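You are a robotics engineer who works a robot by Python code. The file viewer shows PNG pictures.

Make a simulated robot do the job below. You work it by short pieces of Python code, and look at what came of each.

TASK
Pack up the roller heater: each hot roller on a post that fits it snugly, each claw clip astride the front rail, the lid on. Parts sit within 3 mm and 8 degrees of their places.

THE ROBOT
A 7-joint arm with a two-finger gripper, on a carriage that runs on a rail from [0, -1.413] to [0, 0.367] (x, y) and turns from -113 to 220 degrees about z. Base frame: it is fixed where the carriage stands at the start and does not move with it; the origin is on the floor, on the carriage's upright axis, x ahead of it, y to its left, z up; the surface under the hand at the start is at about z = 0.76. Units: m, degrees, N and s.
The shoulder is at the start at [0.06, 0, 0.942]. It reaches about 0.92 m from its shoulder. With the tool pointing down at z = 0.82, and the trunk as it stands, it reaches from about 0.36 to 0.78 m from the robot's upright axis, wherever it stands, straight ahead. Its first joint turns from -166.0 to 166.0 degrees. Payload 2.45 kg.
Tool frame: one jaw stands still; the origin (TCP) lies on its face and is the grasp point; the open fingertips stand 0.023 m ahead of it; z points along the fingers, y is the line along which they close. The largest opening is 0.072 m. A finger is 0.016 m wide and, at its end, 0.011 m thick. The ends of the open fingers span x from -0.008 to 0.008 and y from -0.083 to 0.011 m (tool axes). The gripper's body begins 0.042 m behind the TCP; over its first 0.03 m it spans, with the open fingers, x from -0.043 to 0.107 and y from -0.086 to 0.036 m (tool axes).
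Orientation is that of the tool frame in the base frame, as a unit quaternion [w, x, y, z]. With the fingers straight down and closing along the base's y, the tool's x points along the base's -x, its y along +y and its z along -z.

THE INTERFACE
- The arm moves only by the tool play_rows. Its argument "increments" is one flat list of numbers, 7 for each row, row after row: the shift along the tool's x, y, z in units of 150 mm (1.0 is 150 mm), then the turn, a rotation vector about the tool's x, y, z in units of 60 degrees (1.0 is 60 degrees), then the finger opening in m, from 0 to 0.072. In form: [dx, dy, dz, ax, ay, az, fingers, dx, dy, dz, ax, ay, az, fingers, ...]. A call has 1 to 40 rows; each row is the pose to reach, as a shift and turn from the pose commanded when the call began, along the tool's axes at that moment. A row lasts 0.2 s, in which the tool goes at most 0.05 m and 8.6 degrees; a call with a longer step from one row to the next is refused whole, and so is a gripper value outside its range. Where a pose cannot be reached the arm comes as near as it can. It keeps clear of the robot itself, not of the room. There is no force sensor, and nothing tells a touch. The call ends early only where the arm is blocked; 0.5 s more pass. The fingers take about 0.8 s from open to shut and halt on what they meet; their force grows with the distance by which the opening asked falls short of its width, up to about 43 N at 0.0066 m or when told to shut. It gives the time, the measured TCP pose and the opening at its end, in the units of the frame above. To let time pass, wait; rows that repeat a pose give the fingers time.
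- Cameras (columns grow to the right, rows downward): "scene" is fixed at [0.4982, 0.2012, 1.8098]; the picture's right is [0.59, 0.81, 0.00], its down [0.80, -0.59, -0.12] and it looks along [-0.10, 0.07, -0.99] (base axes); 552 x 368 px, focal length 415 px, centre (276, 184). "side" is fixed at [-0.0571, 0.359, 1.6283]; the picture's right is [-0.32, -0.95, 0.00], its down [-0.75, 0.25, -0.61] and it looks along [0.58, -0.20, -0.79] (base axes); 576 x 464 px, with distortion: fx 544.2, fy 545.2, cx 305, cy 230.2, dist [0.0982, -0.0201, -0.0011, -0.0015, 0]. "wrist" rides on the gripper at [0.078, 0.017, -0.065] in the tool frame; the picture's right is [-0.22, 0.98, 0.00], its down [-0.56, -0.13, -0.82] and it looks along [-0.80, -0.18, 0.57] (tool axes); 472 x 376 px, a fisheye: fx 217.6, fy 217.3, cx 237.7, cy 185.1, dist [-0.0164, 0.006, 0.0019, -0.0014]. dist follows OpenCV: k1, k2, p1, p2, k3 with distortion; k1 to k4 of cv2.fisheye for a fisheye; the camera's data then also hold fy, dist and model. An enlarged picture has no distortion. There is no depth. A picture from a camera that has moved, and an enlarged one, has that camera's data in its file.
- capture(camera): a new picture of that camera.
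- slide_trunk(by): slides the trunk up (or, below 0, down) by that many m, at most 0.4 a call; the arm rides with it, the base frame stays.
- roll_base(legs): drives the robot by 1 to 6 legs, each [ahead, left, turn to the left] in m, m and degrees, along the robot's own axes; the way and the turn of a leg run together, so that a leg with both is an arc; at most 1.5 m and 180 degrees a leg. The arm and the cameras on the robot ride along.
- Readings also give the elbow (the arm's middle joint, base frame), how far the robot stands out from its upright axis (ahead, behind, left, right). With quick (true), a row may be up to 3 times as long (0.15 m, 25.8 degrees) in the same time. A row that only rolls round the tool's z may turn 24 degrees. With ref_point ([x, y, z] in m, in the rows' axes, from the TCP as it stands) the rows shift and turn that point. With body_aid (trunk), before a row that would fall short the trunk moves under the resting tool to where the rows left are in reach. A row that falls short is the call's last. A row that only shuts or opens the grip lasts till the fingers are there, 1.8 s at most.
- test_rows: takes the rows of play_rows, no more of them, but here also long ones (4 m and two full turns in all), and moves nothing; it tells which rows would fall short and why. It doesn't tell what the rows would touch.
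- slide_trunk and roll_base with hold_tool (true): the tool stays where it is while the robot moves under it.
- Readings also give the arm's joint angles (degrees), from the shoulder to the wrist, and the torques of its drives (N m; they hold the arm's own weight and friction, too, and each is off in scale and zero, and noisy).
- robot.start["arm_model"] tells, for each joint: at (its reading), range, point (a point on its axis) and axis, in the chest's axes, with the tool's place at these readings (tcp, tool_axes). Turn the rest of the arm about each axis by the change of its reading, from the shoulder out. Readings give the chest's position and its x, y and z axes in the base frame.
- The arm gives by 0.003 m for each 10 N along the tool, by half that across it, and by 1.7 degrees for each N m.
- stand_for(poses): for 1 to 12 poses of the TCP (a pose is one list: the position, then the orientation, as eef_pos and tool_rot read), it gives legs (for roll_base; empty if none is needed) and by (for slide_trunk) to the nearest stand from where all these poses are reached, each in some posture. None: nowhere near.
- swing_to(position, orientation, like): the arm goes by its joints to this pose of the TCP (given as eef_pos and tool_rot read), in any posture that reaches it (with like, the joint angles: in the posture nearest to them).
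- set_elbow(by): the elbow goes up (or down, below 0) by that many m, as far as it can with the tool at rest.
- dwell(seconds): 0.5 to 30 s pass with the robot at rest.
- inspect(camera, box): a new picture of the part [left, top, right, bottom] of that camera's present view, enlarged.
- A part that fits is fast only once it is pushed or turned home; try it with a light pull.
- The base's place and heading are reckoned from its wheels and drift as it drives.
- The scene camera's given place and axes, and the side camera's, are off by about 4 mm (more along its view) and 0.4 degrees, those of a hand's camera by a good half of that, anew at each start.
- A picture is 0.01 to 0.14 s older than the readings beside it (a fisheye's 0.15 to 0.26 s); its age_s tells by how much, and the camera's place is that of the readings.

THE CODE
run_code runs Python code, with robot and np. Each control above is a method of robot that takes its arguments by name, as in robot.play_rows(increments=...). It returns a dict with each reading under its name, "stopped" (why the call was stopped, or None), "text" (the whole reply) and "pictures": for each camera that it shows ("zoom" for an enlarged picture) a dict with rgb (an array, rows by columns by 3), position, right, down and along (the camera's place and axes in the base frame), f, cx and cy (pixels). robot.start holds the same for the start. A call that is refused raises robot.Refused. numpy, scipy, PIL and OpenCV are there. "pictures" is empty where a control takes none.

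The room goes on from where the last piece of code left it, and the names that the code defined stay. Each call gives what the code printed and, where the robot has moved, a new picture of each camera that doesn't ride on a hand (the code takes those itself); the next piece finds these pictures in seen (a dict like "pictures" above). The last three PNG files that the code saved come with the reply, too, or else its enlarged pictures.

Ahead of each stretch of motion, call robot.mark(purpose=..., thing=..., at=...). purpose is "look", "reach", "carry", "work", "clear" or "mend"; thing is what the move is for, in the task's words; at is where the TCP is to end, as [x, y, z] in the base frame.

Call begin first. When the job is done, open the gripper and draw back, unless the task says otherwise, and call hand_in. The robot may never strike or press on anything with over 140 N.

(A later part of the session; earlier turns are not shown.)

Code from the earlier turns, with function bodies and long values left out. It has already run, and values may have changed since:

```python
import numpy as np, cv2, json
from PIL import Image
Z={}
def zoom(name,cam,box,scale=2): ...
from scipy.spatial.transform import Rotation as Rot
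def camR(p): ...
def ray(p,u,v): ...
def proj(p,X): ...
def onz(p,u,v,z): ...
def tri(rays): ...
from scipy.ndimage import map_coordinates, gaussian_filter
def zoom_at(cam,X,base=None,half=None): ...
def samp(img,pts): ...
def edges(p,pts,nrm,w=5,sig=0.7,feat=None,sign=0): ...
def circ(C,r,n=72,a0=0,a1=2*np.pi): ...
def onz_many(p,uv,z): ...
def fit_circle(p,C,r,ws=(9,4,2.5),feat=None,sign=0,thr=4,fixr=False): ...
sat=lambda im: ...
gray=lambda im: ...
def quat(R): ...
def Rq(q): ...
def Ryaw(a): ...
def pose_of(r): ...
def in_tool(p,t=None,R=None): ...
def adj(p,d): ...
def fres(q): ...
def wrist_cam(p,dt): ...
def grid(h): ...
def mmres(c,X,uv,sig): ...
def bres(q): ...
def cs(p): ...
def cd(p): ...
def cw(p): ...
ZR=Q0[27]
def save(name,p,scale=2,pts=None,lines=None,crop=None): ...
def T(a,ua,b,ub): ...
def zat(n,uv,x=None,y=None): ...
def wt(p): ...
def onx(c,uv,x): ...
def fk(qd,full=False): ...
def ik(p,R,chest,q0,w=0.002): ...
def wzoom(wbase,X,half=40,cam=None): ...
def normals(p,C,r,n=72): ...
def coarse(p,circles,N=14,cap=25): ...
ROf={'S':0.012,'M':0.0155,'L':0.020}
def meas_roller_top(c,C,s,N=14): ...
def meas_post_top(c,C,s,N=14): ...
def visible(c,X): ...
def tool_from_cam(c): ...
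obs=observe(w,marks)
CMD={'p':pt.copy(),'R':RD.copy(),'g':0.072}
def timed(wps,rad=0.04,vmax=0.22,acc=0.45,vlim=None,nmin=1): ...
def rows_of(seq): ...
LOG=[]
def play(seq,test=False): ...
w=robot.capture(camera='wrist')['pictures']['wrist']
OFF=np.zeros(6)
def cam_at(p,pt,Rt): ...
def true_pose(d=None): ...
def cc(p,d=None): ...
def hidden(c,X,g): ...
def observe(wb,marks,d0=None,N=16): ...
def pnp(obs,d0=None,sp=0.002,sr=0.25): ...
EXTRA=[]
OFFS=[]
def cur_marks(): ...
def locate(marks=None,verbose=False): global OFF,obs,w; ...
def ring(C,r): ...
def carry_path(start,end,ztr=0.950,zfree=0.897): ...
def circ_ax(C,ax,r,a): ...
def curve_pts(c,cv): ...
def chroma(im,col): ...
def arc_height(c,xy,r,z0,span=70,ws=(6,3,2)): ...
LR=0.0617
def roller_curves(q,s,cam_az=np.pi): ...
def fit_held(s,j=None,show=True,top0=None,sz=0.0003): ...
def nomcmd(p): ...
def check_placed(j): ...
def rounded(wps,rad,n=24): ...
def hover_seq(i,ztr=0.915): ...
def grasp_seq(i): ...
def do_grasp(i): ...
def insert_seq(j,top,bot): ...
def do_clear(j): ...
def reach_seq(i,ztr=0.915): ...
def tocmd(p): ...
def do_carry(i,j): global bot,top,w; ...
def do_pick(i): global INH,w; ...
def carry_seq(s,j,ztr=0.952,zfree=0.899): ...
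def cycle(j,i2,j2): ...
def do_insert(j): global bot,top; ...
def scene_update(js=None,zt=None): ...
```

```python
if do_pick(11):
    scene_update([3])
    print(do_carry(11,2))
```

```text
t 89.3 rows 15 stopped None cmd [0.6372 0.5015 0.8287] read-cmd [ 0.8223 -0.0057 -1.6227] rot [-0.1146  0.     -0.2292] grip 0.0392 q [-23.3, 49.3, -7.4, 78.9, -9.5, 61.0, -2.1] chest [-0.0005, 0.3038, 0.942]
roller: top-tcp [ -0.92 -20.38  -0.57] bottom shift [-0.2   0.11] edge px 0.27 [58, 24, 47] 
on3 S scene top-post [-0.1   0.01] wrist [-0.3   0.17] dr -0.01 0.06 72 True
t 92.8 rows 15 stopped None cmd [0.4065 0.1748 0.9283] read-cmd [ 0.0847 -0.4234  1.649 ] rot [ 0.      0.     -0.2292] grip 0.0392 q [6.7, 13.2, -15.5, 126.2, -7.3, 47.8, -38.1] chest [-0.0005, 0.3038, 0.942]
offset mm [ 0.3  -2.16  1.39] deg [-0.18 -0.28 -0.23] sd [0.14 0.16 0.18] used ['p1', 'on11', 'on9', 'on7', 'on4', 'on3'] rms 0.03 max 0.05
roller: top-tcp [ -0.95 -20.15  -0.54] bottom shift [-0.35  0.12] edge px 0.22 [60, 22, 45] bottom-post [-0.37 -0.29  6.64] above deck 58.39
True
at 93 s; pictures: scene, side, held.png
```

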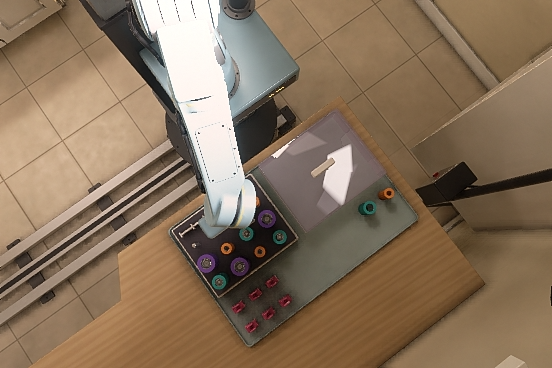

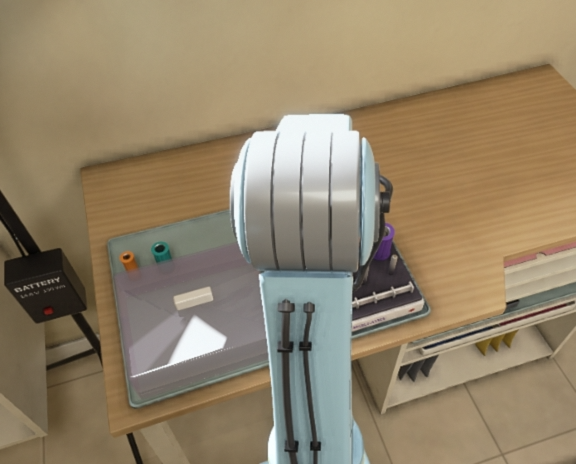

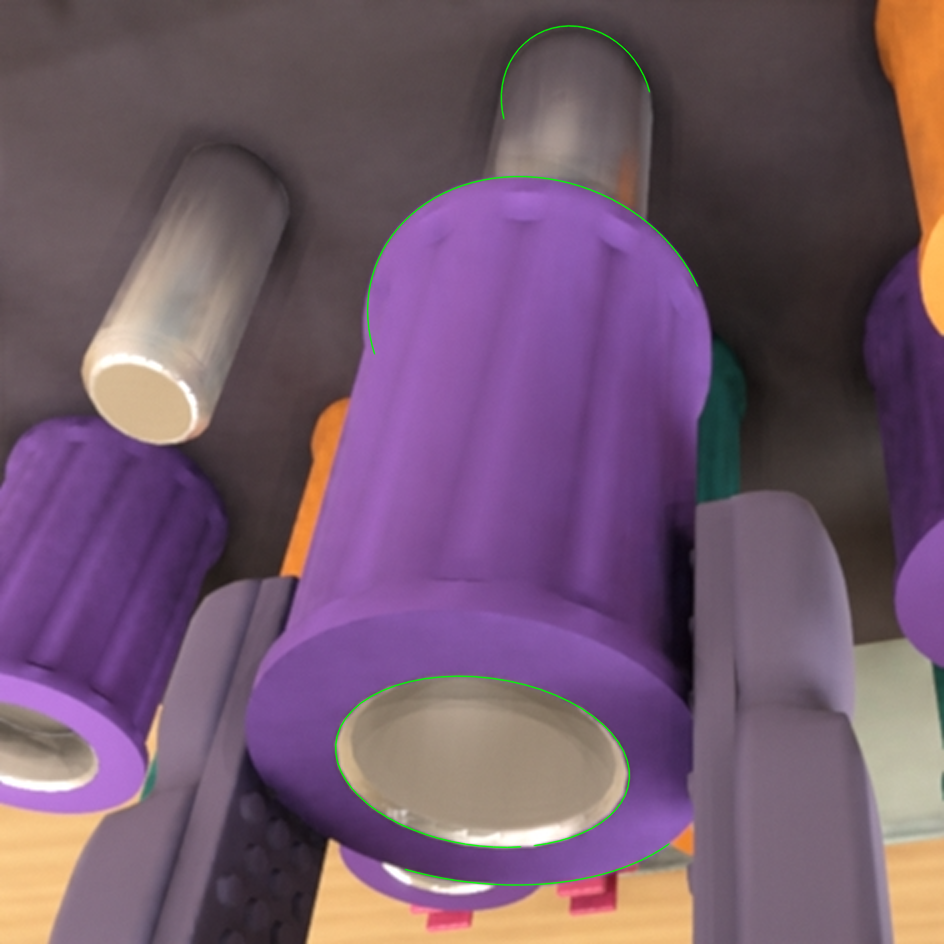

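```python
if do_insert(2):
    do_clear(2)
    if do_pick(4):
        scene_update([2]); print(do_carry(4,1))
```

```text
t 94.6 rows 7 stopped None cmd [0.4068 0.175  0.8698] read-cmd [ 0.595  -0.2462 -0.0441] rot [-0.1146  0.     -0.2292] grip 0.0392 q [8.9, 20.1, -13.5, 129.9, -0.3, 35.4, -38.1] chest [-0.0006, 0.3039, 0.9421]
[0.75, -14.2, -0.46, -5.25, -0.03, -0.13, -0.07]
offset mm [ 0.98 -2.7   0.97] deg [-0.16 -0.22 -0.24] sd [0.12 0.09 0.12] used ['p1', 'on11', 'on7', 'on6', 'on4', 'on3'] rms 0.02 max 0.04
roller: top-tcp [ -0.95 -20.12  -0.52] bottom shift [-0.3  -0.03] edge px 0.39 [59, 23, 36] bottom-post [  0.66  -0.73 -52.16] above deck -0.41
t 95.9 rows 4 stopped None cmd [0.4068 0.178  0.9078] read-cmd [-0.305  -0.2462 -0.1441] rot [-0.1146 -0.1146 -0.2292] grip 0.0457 q [7.0, 15.4, -14.7, 128.0, -4.9, 43.0, -37.2] chest [-0.0004, 0.3038, 0.9419]
offset mm [ 0.92 -1.32 -0.09] deg [-0.21 -0.35 -0.24] sd [0.08 0.08 0.12] used ['p1', 'r4', 'on11', 'on9', 'on7', 'on6', 'on4', 'on3'] rms 0.03 max 0.06
roller: top-tcp [ -0.06 -24.84 -38.36] bottom shift [-0.58 -0.16] edge px 0.44 [57, 24, 38] bottom-post [  1.2   -1.2  -53.06] above deck -1.31
placed top-post mm [ 0.4  -0.39] dr -0.02 0.03 68
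t 99.5 rows 14 stopped None cmd [0.5755 0.4391 0.8287] read-cmd [-0.0161 -0.4501 -0.4227] rot [-0.1146 -0.1146 -0.2292] grip 0.0298 q [-21.1, 40.5, -9.1, 98.7, -4.0, 48.2, -4.8] chest [-0.0005, 0.3038, 0.9425]
roller: top-tcp [  0.18 -16.07  -1.16] bottom shift [ 0.06 -0.03] edge px 0.17 [58, 24, 0] 
on2 L scene top-post [ 0.36 -0.4 ] wrist [ 0.4  -0.39] dr -0.08 0.05 72 True
t 102.9 rows 15 stopped None cmd [0.4057 0.1146 0.9283] read-cmd [ 0.0534 -0.171   0.049 ] rot [ 0.     -0.1146 -0.2292] grip 0.0298 q [11.2, 16.5, -20.5, 122.0, -4.6, 49.6, -50.0] chest [-0.0005, 0.3038, 0.9421]
offset mm [-0.07 -2.04  0.86] deg [-0.16 -0.28 -0.27] sd [0.12 0.18 0.13] used ['p0', 'on11', 'on10', 'on7', 'on6', 'on3', 'on2'] rms 0.02 max 0.05
roller: top-tcp [ -0.51 -15.63  -0.62] bottom shift [-0.32  0.07] edge px 0.2 [60, 24, 46] bottom-post [-1.14 -0.19  6.04] above deck 57.80
True
at 103 s; pictures: scene, side, placed.png, held.png
```

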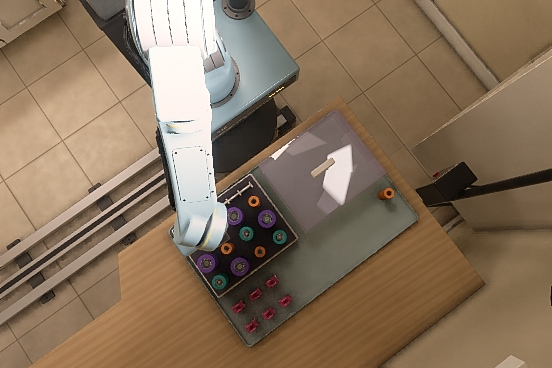

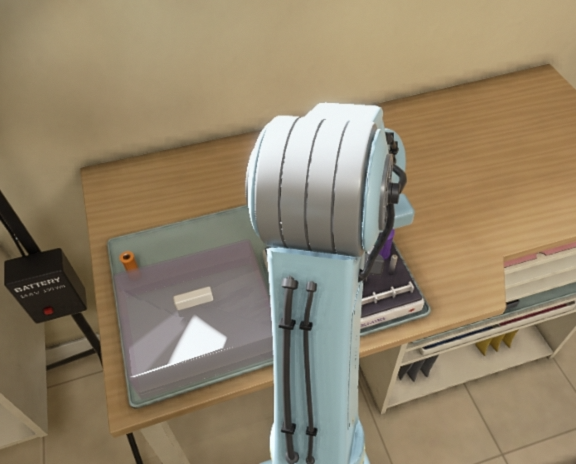

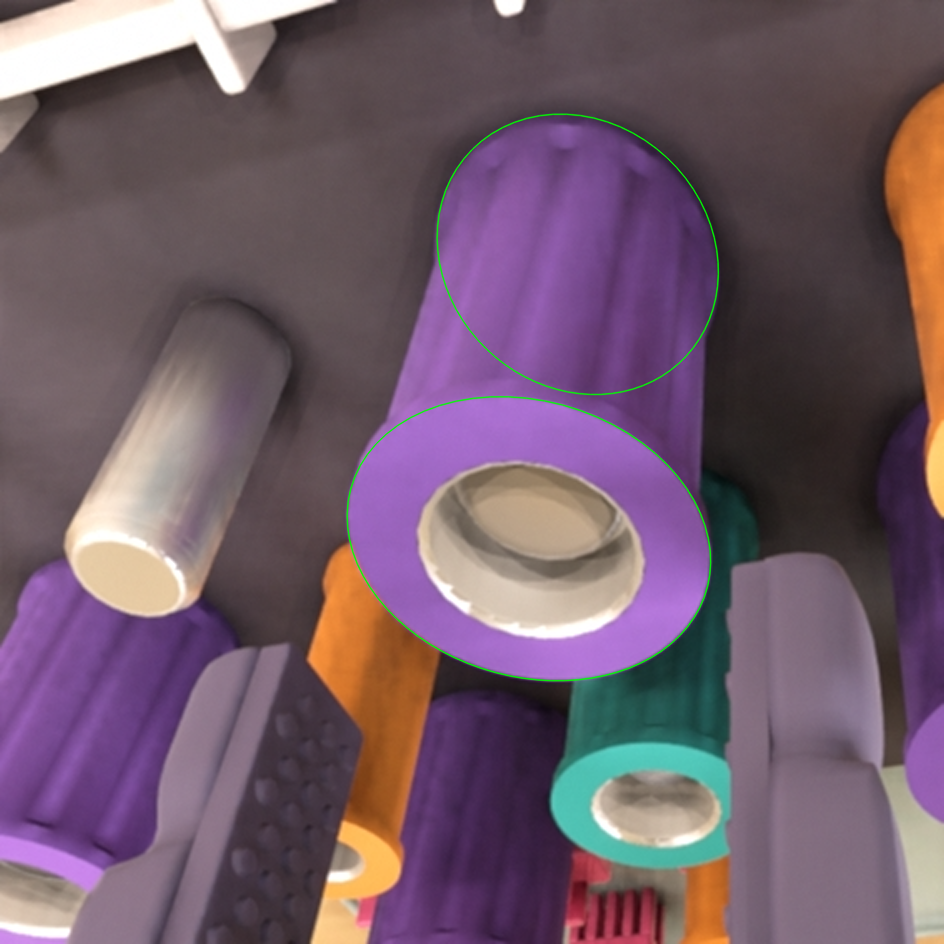

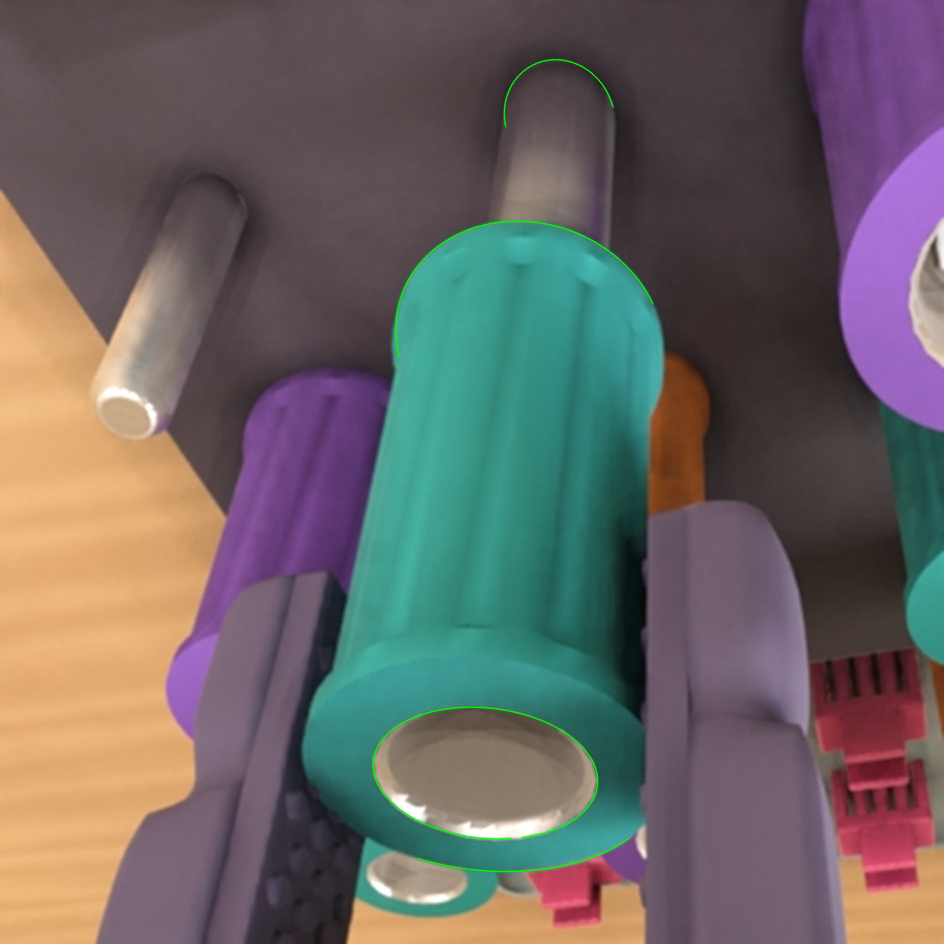

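```python
if do_insert(1):
    do_clear(1)
    okp=do_pick(5); print(okp); scene_update([1])
    Z['s_cl']=zoom_at('scene',[0.603,0.082,0.79],half=54); Z['d_cl']=zoom_at('side',[0.603,0.082,0.79])
    save('a',Z['s_cl']); save('b',Z['d_cl'])
```

```text
t 104.7 rows 7 stopped None cmd [0.4066 0.1147 0.8699] read-cmd [-0.7455 -0.9316 -1.118 ] rot [ 0.      0.     -0.2292] grip 0.0298 q [13.8, 22.8, -17.9, 125.6, 2.7, 38.3, -50.7] chest [-0.0005, 0.3038, 0.9421]
[-0.62, -16.02, -0.96, -5.92, -0.14, 0.05, 0.0]
offset mm [ 0.12 -1.56  1.81] deg [-0.18 -0.26 -0.23] sd [0.09 0.1  0.08] used ['p0', 'on11', 'on10', 'on7', 'on6', 'on3', 'on2'] rms 0.02 max 0.04
roller: top-tcp [ -0.55 -15.57  -0.55] bottom shift [-0.27 -0.06] edge px 0.28 [60, 24, 45] bottom-post [ -0.05   0.37 -51.27] above deck 0.48
t 105.9 rows 4 stopped None cmd [0.4066 0.1177 0.9079] read-cmd [-0.3455  1.3684 -0.118 ] rot [ 0.     -0.1146 -0.2292] grip 0.0367 q [11.6, 18.3, -19.5, 123.5, -2.4, 45.7, -49.3] chest [-0.0005, 0.3038, 0.9421]
offset mm [ 0.79 -0.64 -2.01] deg [-0.25 -0.34 -0.19] sd [0.09 0.12 0.11] used ['p0', 'on11', 'on10', 'on8', 'on7', 'on6', 'on3', 'on2'] rms 0.04 max 0.08
roller: top-tcp [ -0.65 -19.78 -36.18] bottom shift [-0.44  0.02] edge px 0.36 [58, 24, 47] bottom-post [  0.36   0.15 -52.72] above deck -0.97
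placed top-post mm [-0.15  0.56] dr -0.01 0.02 71
t 110.0 rows 16 stopped None cmd [0.5754 0.4934 0.8287] read-cmd [-0.4059  0.044  -1.7227] rot [ 0.      0.     -0.2292] grip 0.023 q [-27.8, 42.3, -11.3, 94.8, -2.7, 51.1, -1.6] chest [-0.0005, 0.3038, 0.9421]
roller: top-tcp [  0.09 -12.25  -0.45] bottom shift [ 0.41 -0.9 ] edge px 0.28 [60, 24, 5] 
True
on1 M scene top-post [-0.15  0.55] wrist [-0.15  0.56] dr -0.03 0.04 72 True
at 110 s; pictures: scene, side, placed.png, a.png, b.png
```

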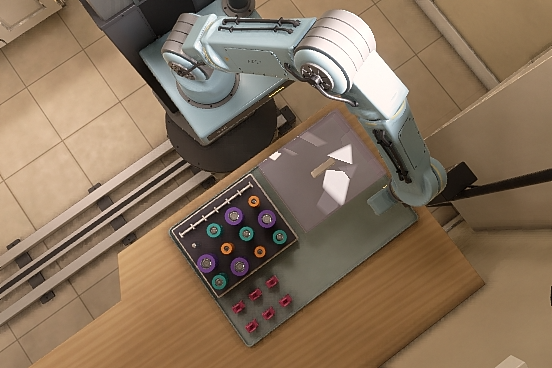

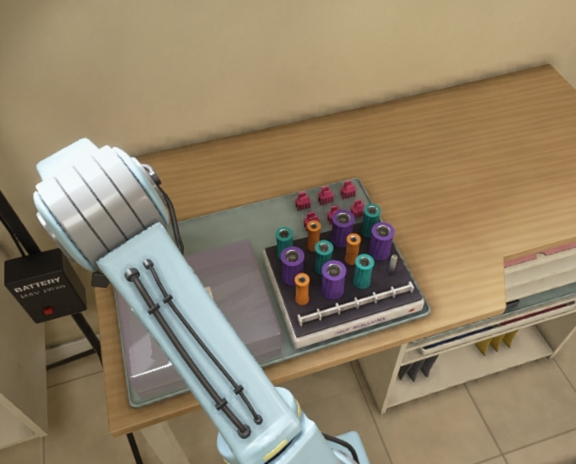

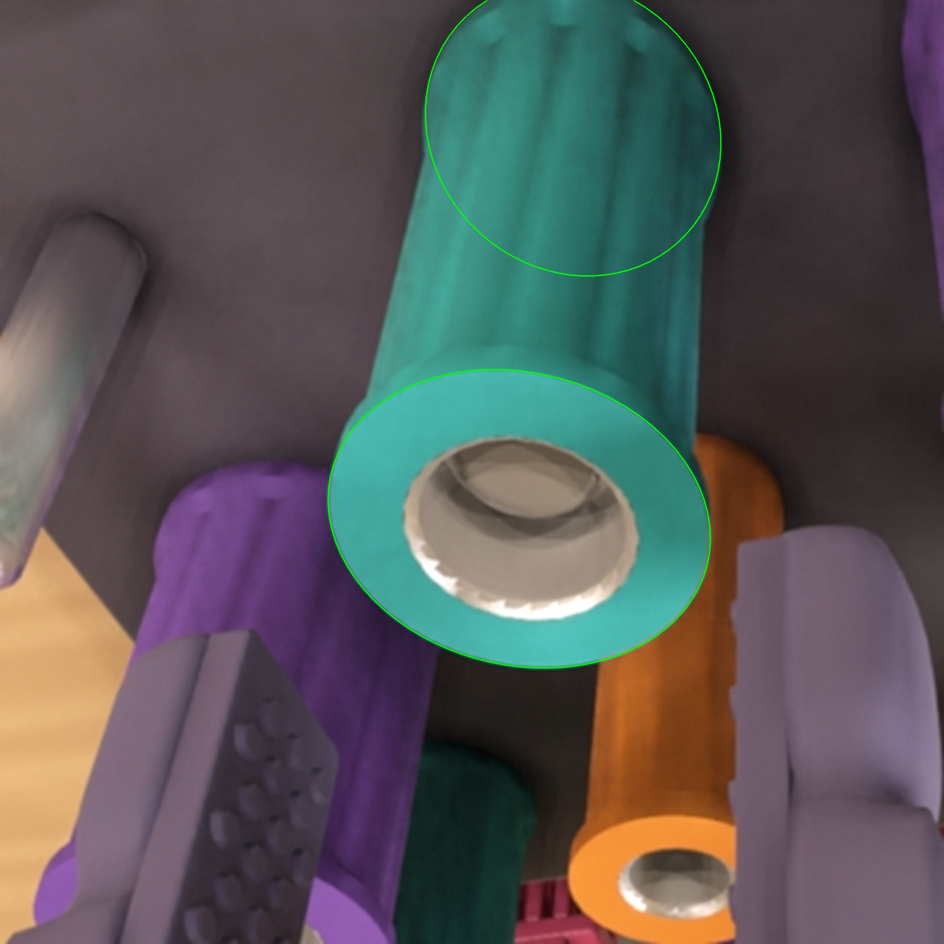

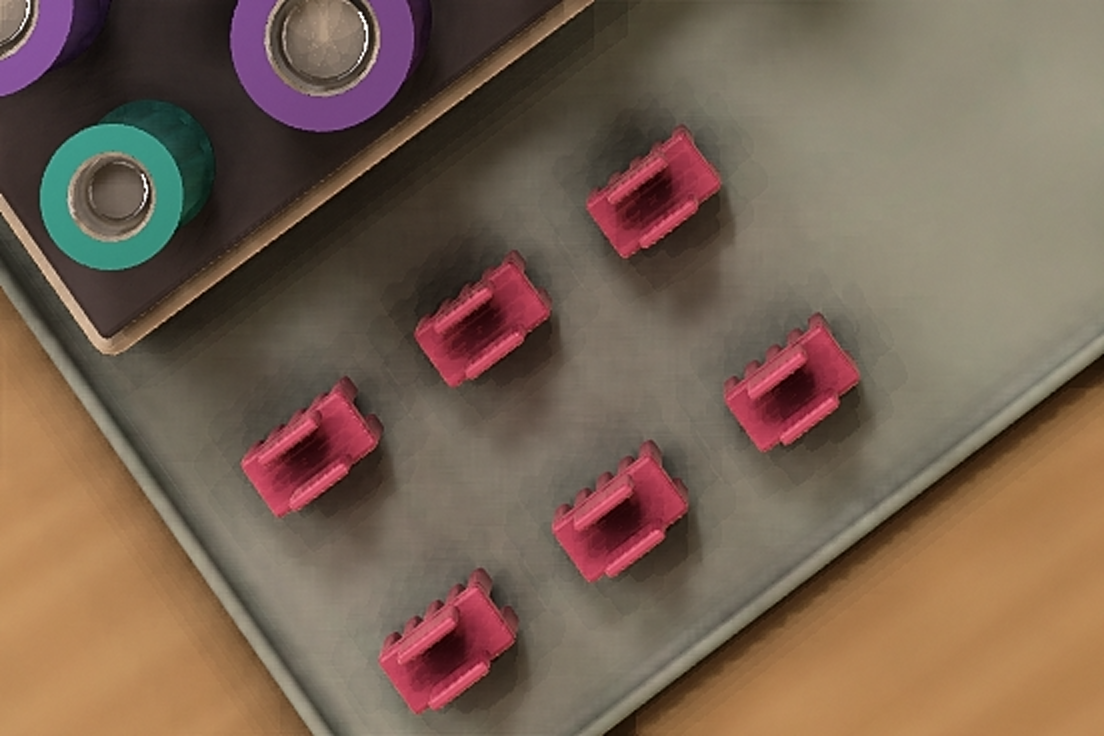

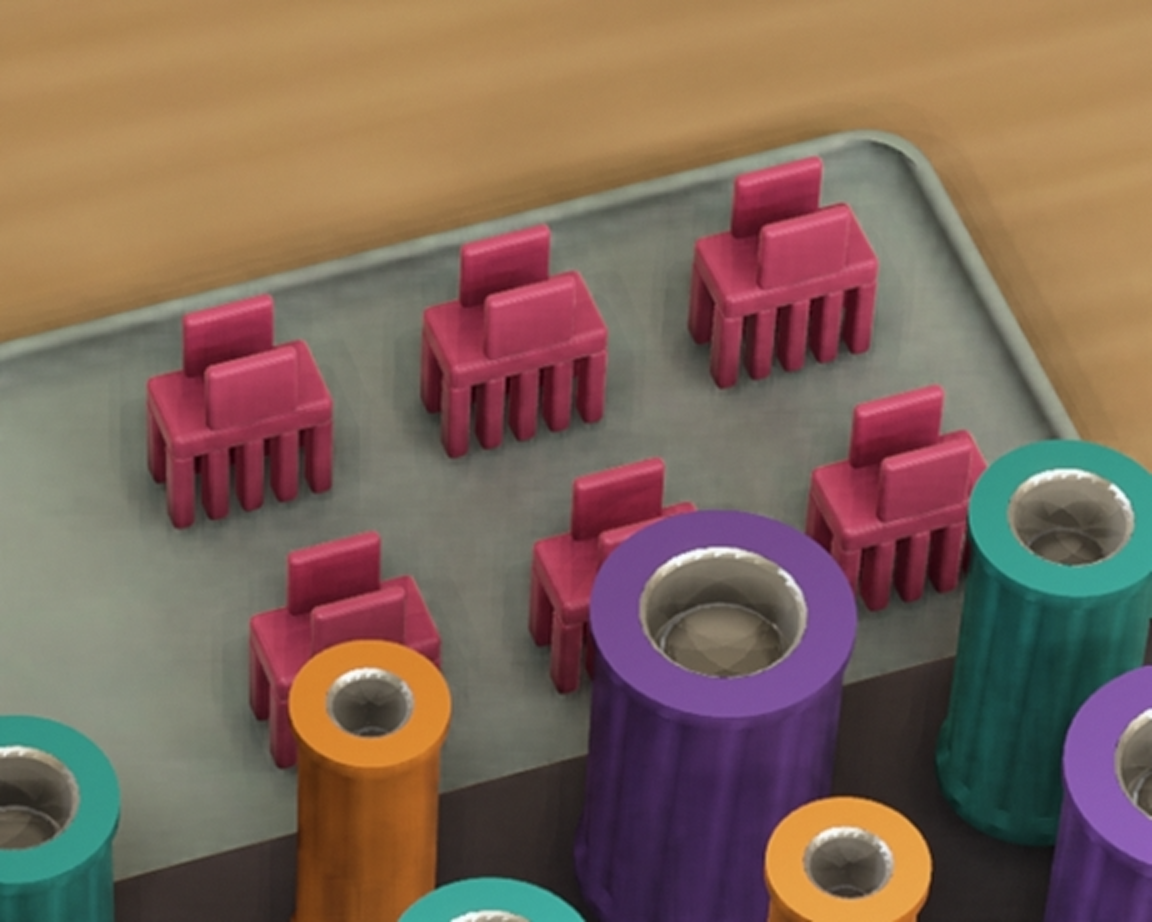

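```python
print(do_carry(5,0))
```

```text
t 113.9 rows 17 stopped None cmd [0.4059 0.0553 0.9283] read-cmd [-0.9414  0.7815  0.149 ] rot [ 0.      0.     -0.2292] grip 0.023 q [17.5, 20.2, -22.3, 116.2, -3.5, 53.0, -59.8] chest [-0.0004, 0.3033, 0.9409]
offset mm [-0.69 -0.82  0.81] deg [-0.09 -0.2  -0.27] sd [0.16 0.12 0.23] used ['on11', 'on10', 'on9', 'on7', 'on6', 'on5', 'on2', 'on1'] rms 0.03 max 0.07
roller: top-tcp [ -0.47 -12.02  -0.05] bottom shift [0.21 0.06] edge px 0.16 [60, 24, 48] bottom-post [-1.12  1.12  6.56] above deck 58.31
True
at 114 s; pictures: scene, side, held.png
```

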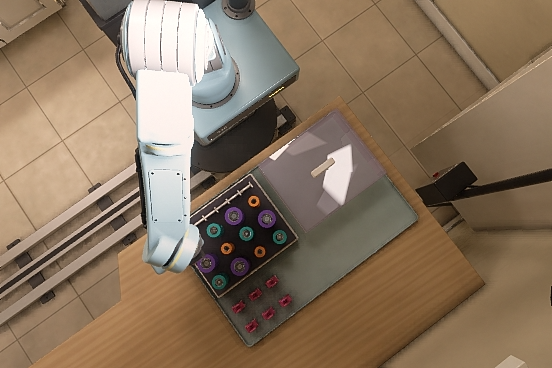

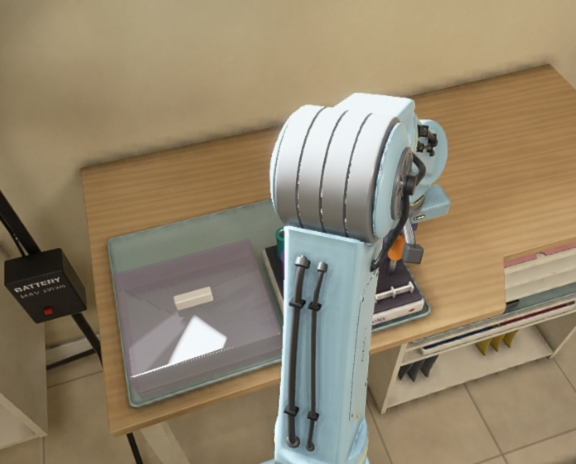

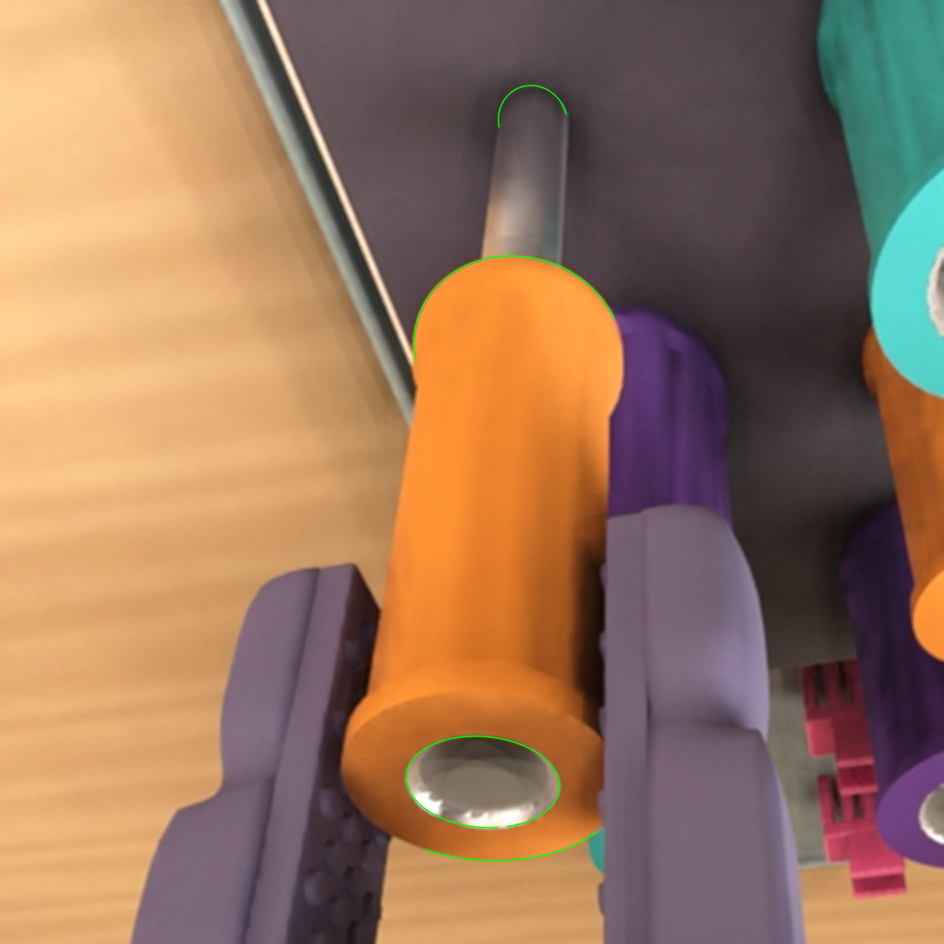

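```python
NOM=np.array([0.0,-0.0015,0.0010])
if do_insert(0): do_clear(0)
Z['d_hand']=robot.inspect(camera='side',box=[365,190,461,290])['pictures']['zoom']; save('b',Z['d_hand']);
```

```text
t 115.6 rows 7 stopped None cmd [0.4068 0.0546 0.8696] read-cmd [-0.4208 -0.4708 -1.3515] rot [ 0.      0.1146 -0.2292] grip 0.023 q [18.8, 26.6, -21.4, 119.5, 4.8, 42.4, -61.6] chest [-0.001, 0.3025, 0.9419]
[1.03, -15.22, -1.22, -5.63, -0.1, -0.25, -0.11]
Traceback (most recent call last):
  File "code39", line 3, in do_insert
    r=play(insert_seq(j,top,bot)); print(r['joint torques']); locate(); top,bot=fit_held(psz[j],j,show=False)
                                                              ~~~~~~^^
  File "code21", line 39, in locate
    obs=observe(w,marks or cur_marks()); d,sd,res=pnp(obs)
                                                  ~~~^^^^^
  File "code21", line 32, in pnp
    s=least_squares(f,d0,x_scale=1e-3,loss='soft_l1'); sd=np.sqrt(np.diag(np.linalg.inv(s.jac.T@s.jac)))
  File "code21", line 31, in <lambda>
    f=lambda d: np.r_[np.concatenate([mmres(cc(x['z'],d),x['C'],x['uv'],0.00012) for x in o]),(d[:3]-d0[:3])/sp,(d[3:]-d0[3:])/np.radians(sr)]
                      ~~~~~~~~~~~~~~^^^^^^^^^^^^^^^^^^^^^^^^^^^^^^^^^^^^^^^^^^^^^^^^^^^^^^^^^
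ValueError: need at least one array to concatenate
at 116 s; pictures: scene, side, 989_zoom.png, 990_zoom.png, 991_zoom.png
```

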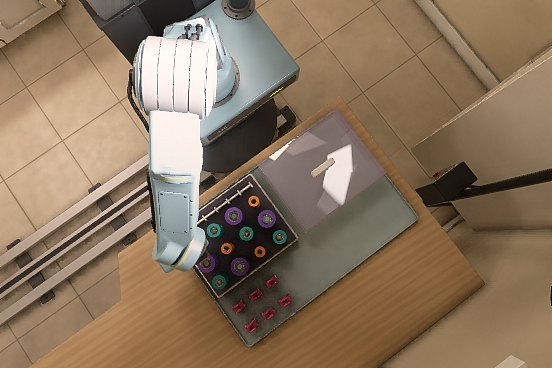

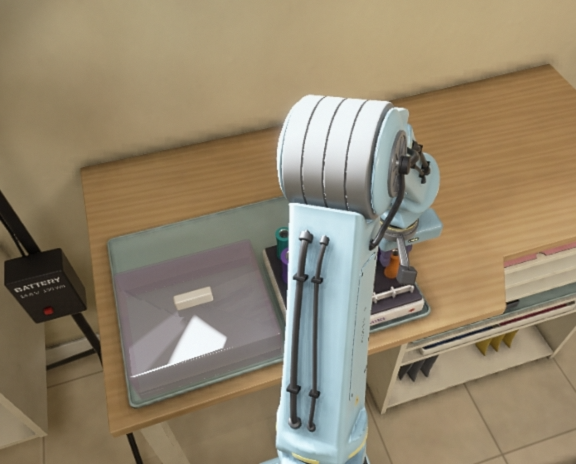

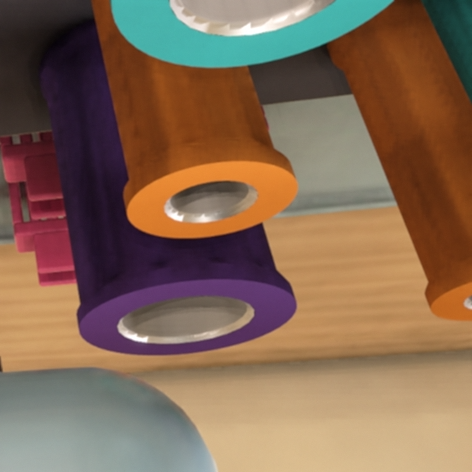

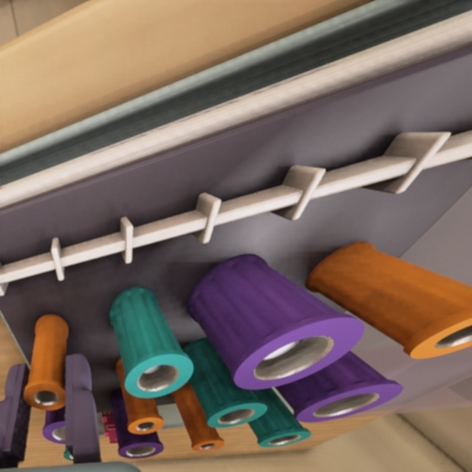

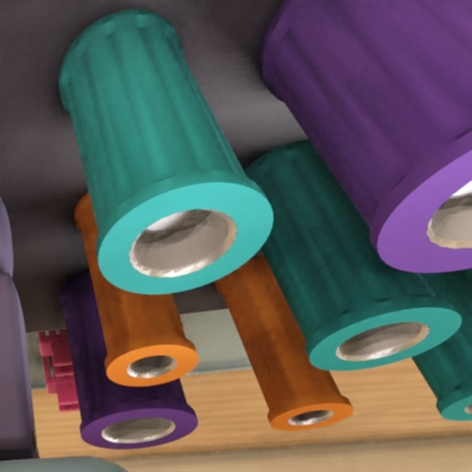

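```python
for o in obs: print(o['name'],(o['Cm']-o['C'])[:2]*1e3,round(o['dr']*1e3,2),round(o['e'],2),o['n'],o['ok'])
print(OFF[:3]*1e3, LOG[-1][2]['text'])
c=cc(obs[-1]['z']); save('a',c,lines=[ring(m[1],ROf[m[2]]) for m in EXTRA])
top,bot=fit_held('S',0)
Z['d_hand']=robot.inspect(camera='side',box=[355,210,451,320])['pictures']['zoom']; save('b',Z['d_hand']);
```

```text
on11 [-7.1288 -4.1225] -0.72 0.11 70 False
on10 [-6.9066 -1.8902] -0.43 0.1 70 False
on9 [-6.9335  0.0248] -0.81 0.07 70 False
on6 [-5.2297 -1.9624] -0.62 0.05 71 False
on5 [-5.1063  0.0001] -0.42 0.04 72 False
on2 [-3.2836 -1.9697] -0.68 0.1 69 False
on1 [-3.3716  0.0207] -0.55 0.03 72 False
[-0.6895 -0.8248  0.8099] t: 115.6
eef_pos: [0.4064, 0.0541, 0.8682]
tool_rot: [-0.001, 0.002, 1.0, 0.0]
gripper_width: 0.023
joint angles: [18.8, 26.6, -21.4, 119.5, 4.8, 42.4, -61.6]
joint torques: [1.03, -15.22, -1.22, -5.63, -0.1, -0.25, -0.11]
elbow: [0.2581, 0.2221, 1.2886]
joints allow a turn about the tool's z of: [350.0, -170.0]
trunk travel left (down, up): [-0.425, 0.165]
robot x, y, heading: [0.0024, 0.3024, -0.1]
stands out: [0.47, 0.228, 0.275, 1.925]
chest position: [-0.001, 0.3025, 0.9419]
chest axes: [[1.0, -0.0001, 0.0], [0.0001, 1.0, -0.0001], [0.0, 0.0001, 1.0]]
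roller: top-tcp [ -0.53 -11.98   0.01] bottom shift [0.26 0.02] edge px 0.17 [60, 24, 49] bottom-post [ -0.24   0.37 -52.08] above deck -0.33
at 116 s; pictures: a.png, held.png, b.png
```

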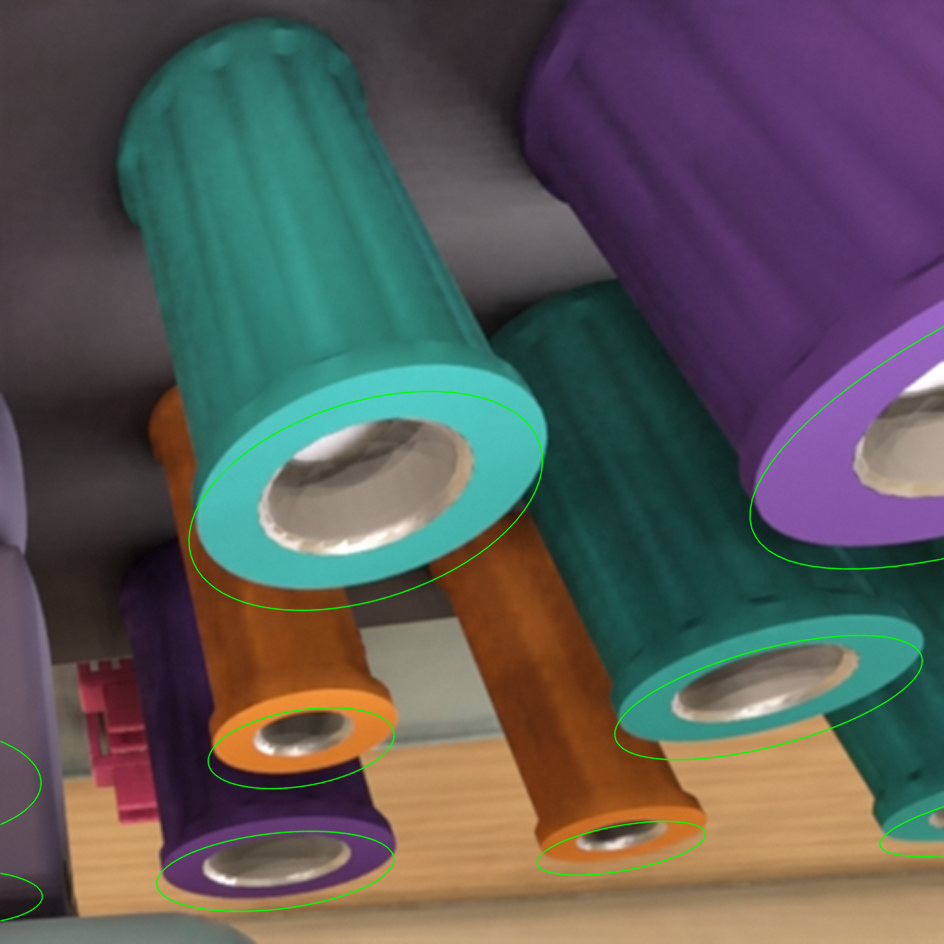

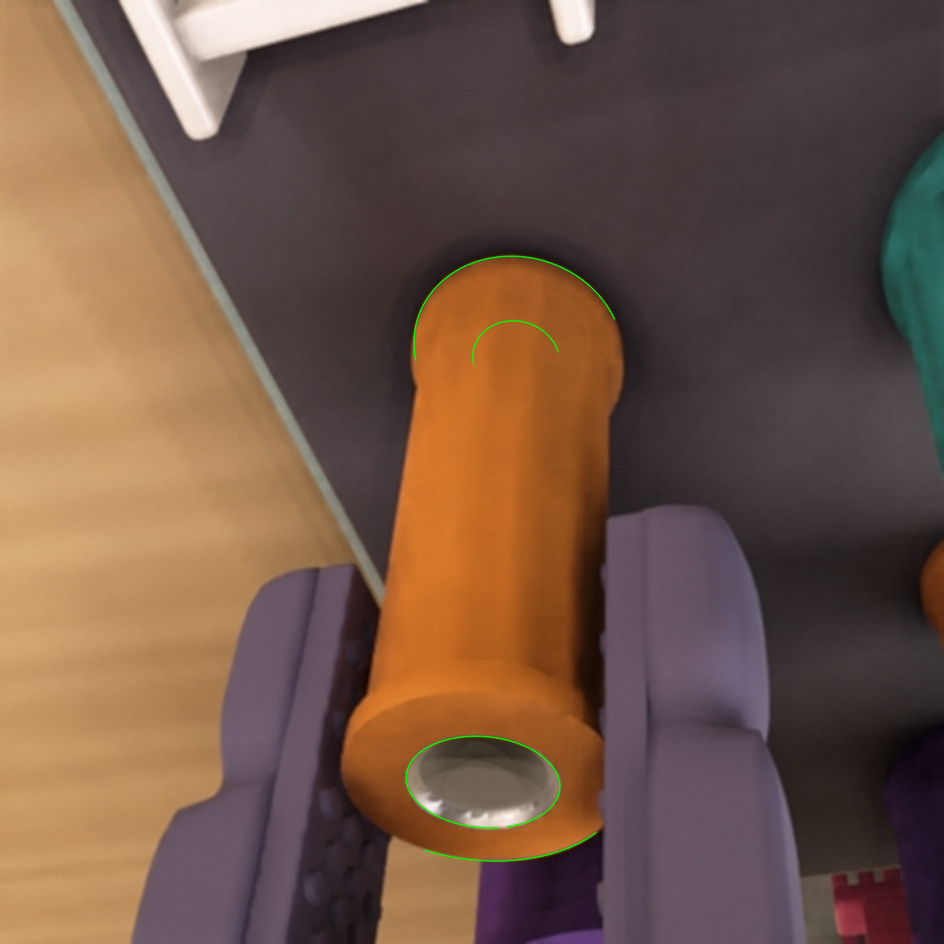

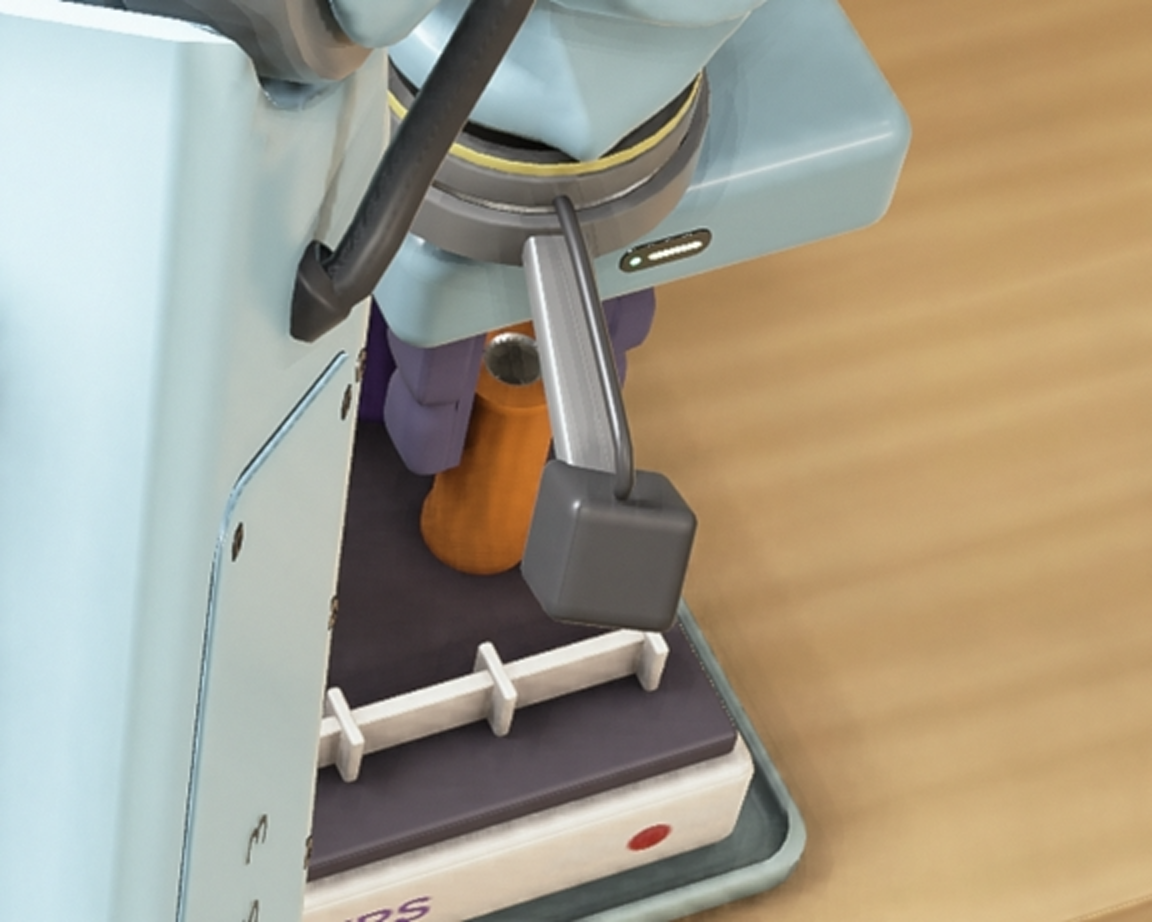

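```python
def locate(marks=None,verbose=False,N=20):
    global OFF,w,obs
    w=robot.capture(camera='wrist')['pictures']['wrist']; mk=marks or cur_marks()
    obs=observe(w,mk,N=N)
    for o in obs: o['ok']=abs(o['dr'])<(0.0012 if o['name'][0]!='p' else 0.0003) and o['e']<0.2 and o['n']>40
    if sum(o['ok'] for o in obs)<2: print('no landmarks'); return None
    d,sd,res=pnp(obs)
    ob2=observe(w,mk,d,N=5)
    if sum(o['ok'] for o in ob2)>=2: obs=ob2; d,sd,res=pnp(obs,d)
    if verbose:
        for o in obs: print(o['name'],(o['Cm']-o['C'])[:2]*1e3,round(o['dr']*1e3,2),round(o['e'],2),o['n'],o['ok'])
    print('offset mm',np.round(d[:3]*1e3,2),'deg',np.round(np.degrees(d[3:]),2),'sd',np.round(sd[:3]*1e3,2),'used',[o['name'] for o in obs if o['ok']],'rms',np.round(np.sqrt((res**2).mean()),2),'max',np.round(np.abs(res).max(),2))
    OFF=d; OFFS.append((CMD['p'].copy(),CMD['R'].copy(),d.copy())); return d
locate()
OFF[2]=0.001
do_clear(0)
```

```text
offset mm [-0.12 -1.83  3.1 ] deg [-0.09 -0.18 -0.28] sd [0.16 0.12 0.2 ] used ['on10', 'on9', 'on6', 'on5', 'on2', 'on1'] rms 0.03 max 0.04
t 116.8 rows 4 stopped None cmd [0.4068 0.0576 0.9076] read-cmd [-0.3208 -1.0708  0.9485] rot [ 0.      0.     -0.2292] grip 0.0299 q [17.0, 22.4, -23.0, 117.6, -0.1, 49.1, -60.5] chest [-0.001, 0.3024, 0.9418]
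offset mm [-0.7  -1.83 -2.13] deg [-0.18 -0.24 -0.33] sd [0.16 0.1  0.2 ] used ['on11', 'on10', 'on9', 'on7', 'on6', 'on5', 'on2', 'on1'] rms 0.03 max 0.1
roller: top-tcp [  0.62 -14.91 -35.16] bottom shift [-0.13  0.04] edge px 0.18 [59, 24, 50] bottom-post [  0.5   -0.54 -52.19] above deck -0.44
placed top-post mm [ 0.12 -0.37] dr -0.07 0.02 68
at 117 s; pictures: scene, side, placed.png
```

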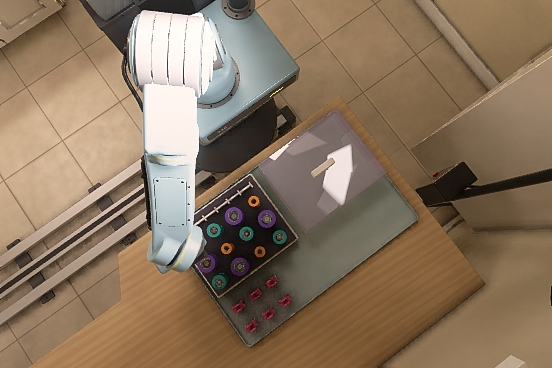

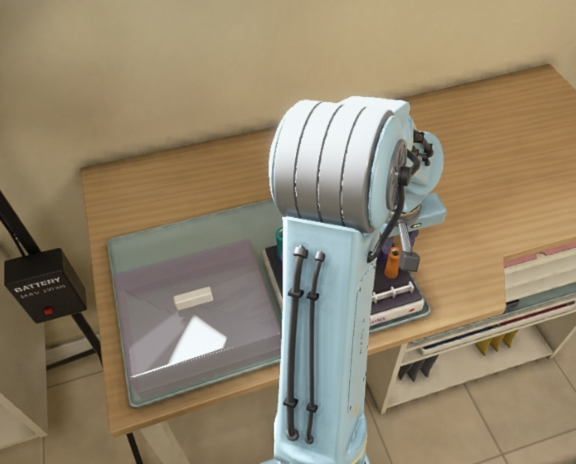

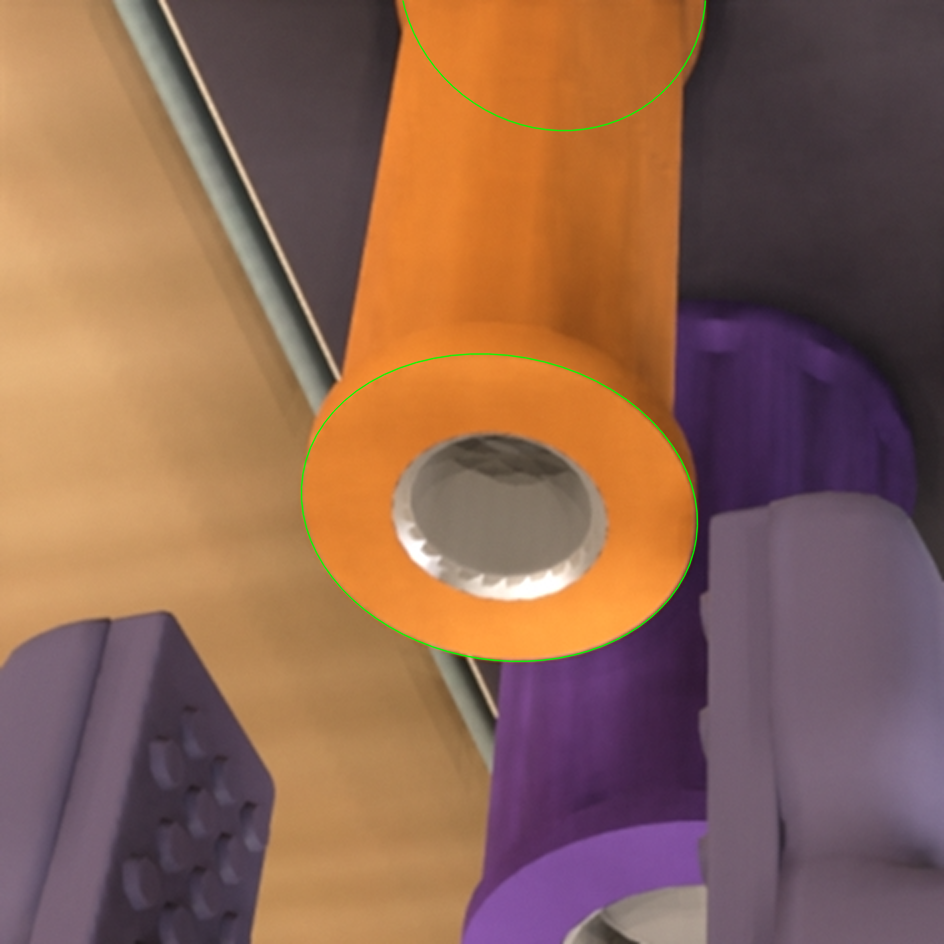

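```python
ZF=ZR-LR   # tray floor
BOXV=np.array([[i,j,k] for i in(0,1) for j in(0,1) for k in(0,1)],float)
def boxv(lo,hi): lo=np.array(lo); hi=np.array(hi); return lo+BOXV*(hi-lo)
# W,L, plate bottom, plate top, tooth thick, tooth width, ear length, ear top, ear outer at foot, ear outer at top, ear thick
CP=np.array([0.0165,0.028,0.020,0.024,0.0035,0.0038,0.016,0.038,0.007,0.008,0.0025])
def clip_boxes(P):
    W_,L_,zb,zt,tt,tw,el,ez,e0,e1,et=P; B=[boxv([-W_/2,-L_/2,zb],[W_/2,L_/2,zt])]
    for sx in(-1,1):
        for y in np.linspace(-L_/2+tw/2,L_/2-tw/2,5): B.append(boxv([sx*W_/2,y-tw/2,0],[sx*(W_/2-tt),y+tw/2,zb]))
        B.append(np.array([[sx*(e-k*et),y,z] for e,z in((e0,zt),(e1,ez)) for k in(0,1) for y in(-el/2,el/2)]))
    return B
def sil(c,boxes,R,t,roi,ss=4):
    x0,y0,x1,y1=roi; m=np.zeros(((y1-y0)*ss,(x1-x0)*ss),np.uint8)
    for b in boxes:
        uv=(proj(c,b@R.T+t)-[x0,y0])*ss-0.5; h=cv2.convexHull(np.round(uv*64).astype(np.int32))
        cv2.fillConvexPoly(m,h,255,cv2.LINE_AA,6)
    return cv2.resize(m,(x1-x0,y1-y0),interpolation=cv2.INTER_AREA)/255.
def pink(im):
    im=im.astype(float); r,g,b=im[...,0],im[...,1],im[...,2]
    a=(r-g)/(r+g+20); ok=np.clip(((b-g)/(r+g+20)+0.03)/0.04,0,1)*np.clip(((r-b)/(r+b+20)-0.05)/0.06,0,1)
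    return np.clip((a-0.1)/0.22,0,1)*ok
def roi_of(c,t,pad=8,R=np.eye(3)):
    uv=proj(c,boxv([-.011,-.017,-.002],[.011,.017,.041])@R.T+t); H,Wd=c['rgb'].shape[:2]
    return [int(max(0,uv[:,0].min()-pad)),int(max(0,uv[:,1].min()-pad)),int(min(Wd,uv[:,0].max()+pad)),int(min(H,uv[:,1].max()+pad))]
def Rz(a): return Rot.from_euler('z',a).as_matrix()
c_s=cs(Z['s_cl']); c_d=cd(Z['d_clip'])
CL=np.array([[*onz(c_s,u/2,v/2,0.791)[:2],0.002] for u,v in[(655,193),(483,322),(310,452),(792,386),(619,517),(446,647)]]); print(CL)
views=[(k,c_s) for k in range(6)]+[(k,c_d) for k in(2,3,4,5)]
data=[]
for k,c in views:
    roi=roi_of(c,np.r_[CL[k,:2],ZF],2); m=pink(c['rgb'])[roi[1]:roi[3],roi[0]:roi[2]]
    near=cv2.dilate((sil(c,clip_boxes(CP),np.eye(3),np.r_[CL[k,:2],ZF],roi)>0.5).astype(np.uint8),np.ones((11,11),np.uint8))
    data.append((k,c,roi,gaussian_filter(m*near,1.0)))
def cres(q):
    B=clip_boxes(q[:11]*1e-3); Pq=q[11:].reshape(6,3)
    return np.r_[np.concatenate([(gaussian_filter(sil(c,B,Rz(Pq[k,2]*0.05),np.r_[Pq[k,:2]*1e-3,ZF],roi),1.0)-m).ravel() for k,c,roi,m in data]),(q[:11]-CP*1e3)*0.7]
def gn(f,q,step,it=8):
    q=np.array(q,float)
    for _ in range(it):
        r=f(q); J=np.stack([(f(q+np.eye(len(q))[i]*step)-f(q-np.eye(len(q))[i]*step))/(2*step) for i in range(len(q))],1)
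        wt_=1/np.sqrt(1+(r/0.35)**2); dq=-np.linalg.lstsq(J*wt_[:,None],r*wt_,rcond=None)[0]; q+=np.clip(dq,-1.5,1.5)
        if np.abs(dq).max()<0.02: break
    return q,f(q)
q,r_=gn(cres,np.r_[CP*1e3,(CL*[1e3,1e3,20]).ravel()],0.15,7)
CPf=q[:11]*1e-3; CLf=q[11:].reshape(6,3)*[1e-3,1e-3,0.05]; print(q[:11]); print(CLf[:,:2],np.degrees(CLf[:,2]))
def box_lines(boxes,R,t):
    E=[(0,1),(2,3),(4,5),(6,7),(0,2),(1,3),(4,6),(5,7),(0,4),(1,5),(2,6),(3,7)]
    return [(b@R.T+t)[[i,j]] for b in boxes for i,j in E]
L=sum([box_lines(clip_boxes(CPf),Rz(a),np.r_[x,y,ZF]) for x,y,a in CLf[[0,4]]],[])
save('a',c_s,3,lines=L,crop=(600,100,1400,950)); save('b',c_d,3,lines=L,crop=(150,200,1000,1150)); Image.fromarray((pink(c_d['rgb'])*255).astype(np.uint8)).save('c.png')
```

```text
[[0.581  0.1312 0.002 ]
 [0.5811 0.0814 0.002 ]
 [0.5813 0.0316 0.002 ]
 [0.6355 0.131  0.002 ]
 [0.6356 0.081  0.002 ]
 [0.6356 0.0315 0.002 ]]
[14.8587 27.7659 12.2177 22.8176  4.6437  3.3563 15.1478 36.8208  7.5381  7.2422  1.9935]
[[0.5817 0.1301]
 [0.5818 0.0801]
 [0.5819 0.0306]
 [0.6365 0.1303]
 [0.6366 0.0805]
 [0.6367 0.0307]] [ 0.1151 -0.2588 -0.011  -0.0914  0.0805  0.0919]
at 117 s; pictures: a.png, b.png, c.png
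```

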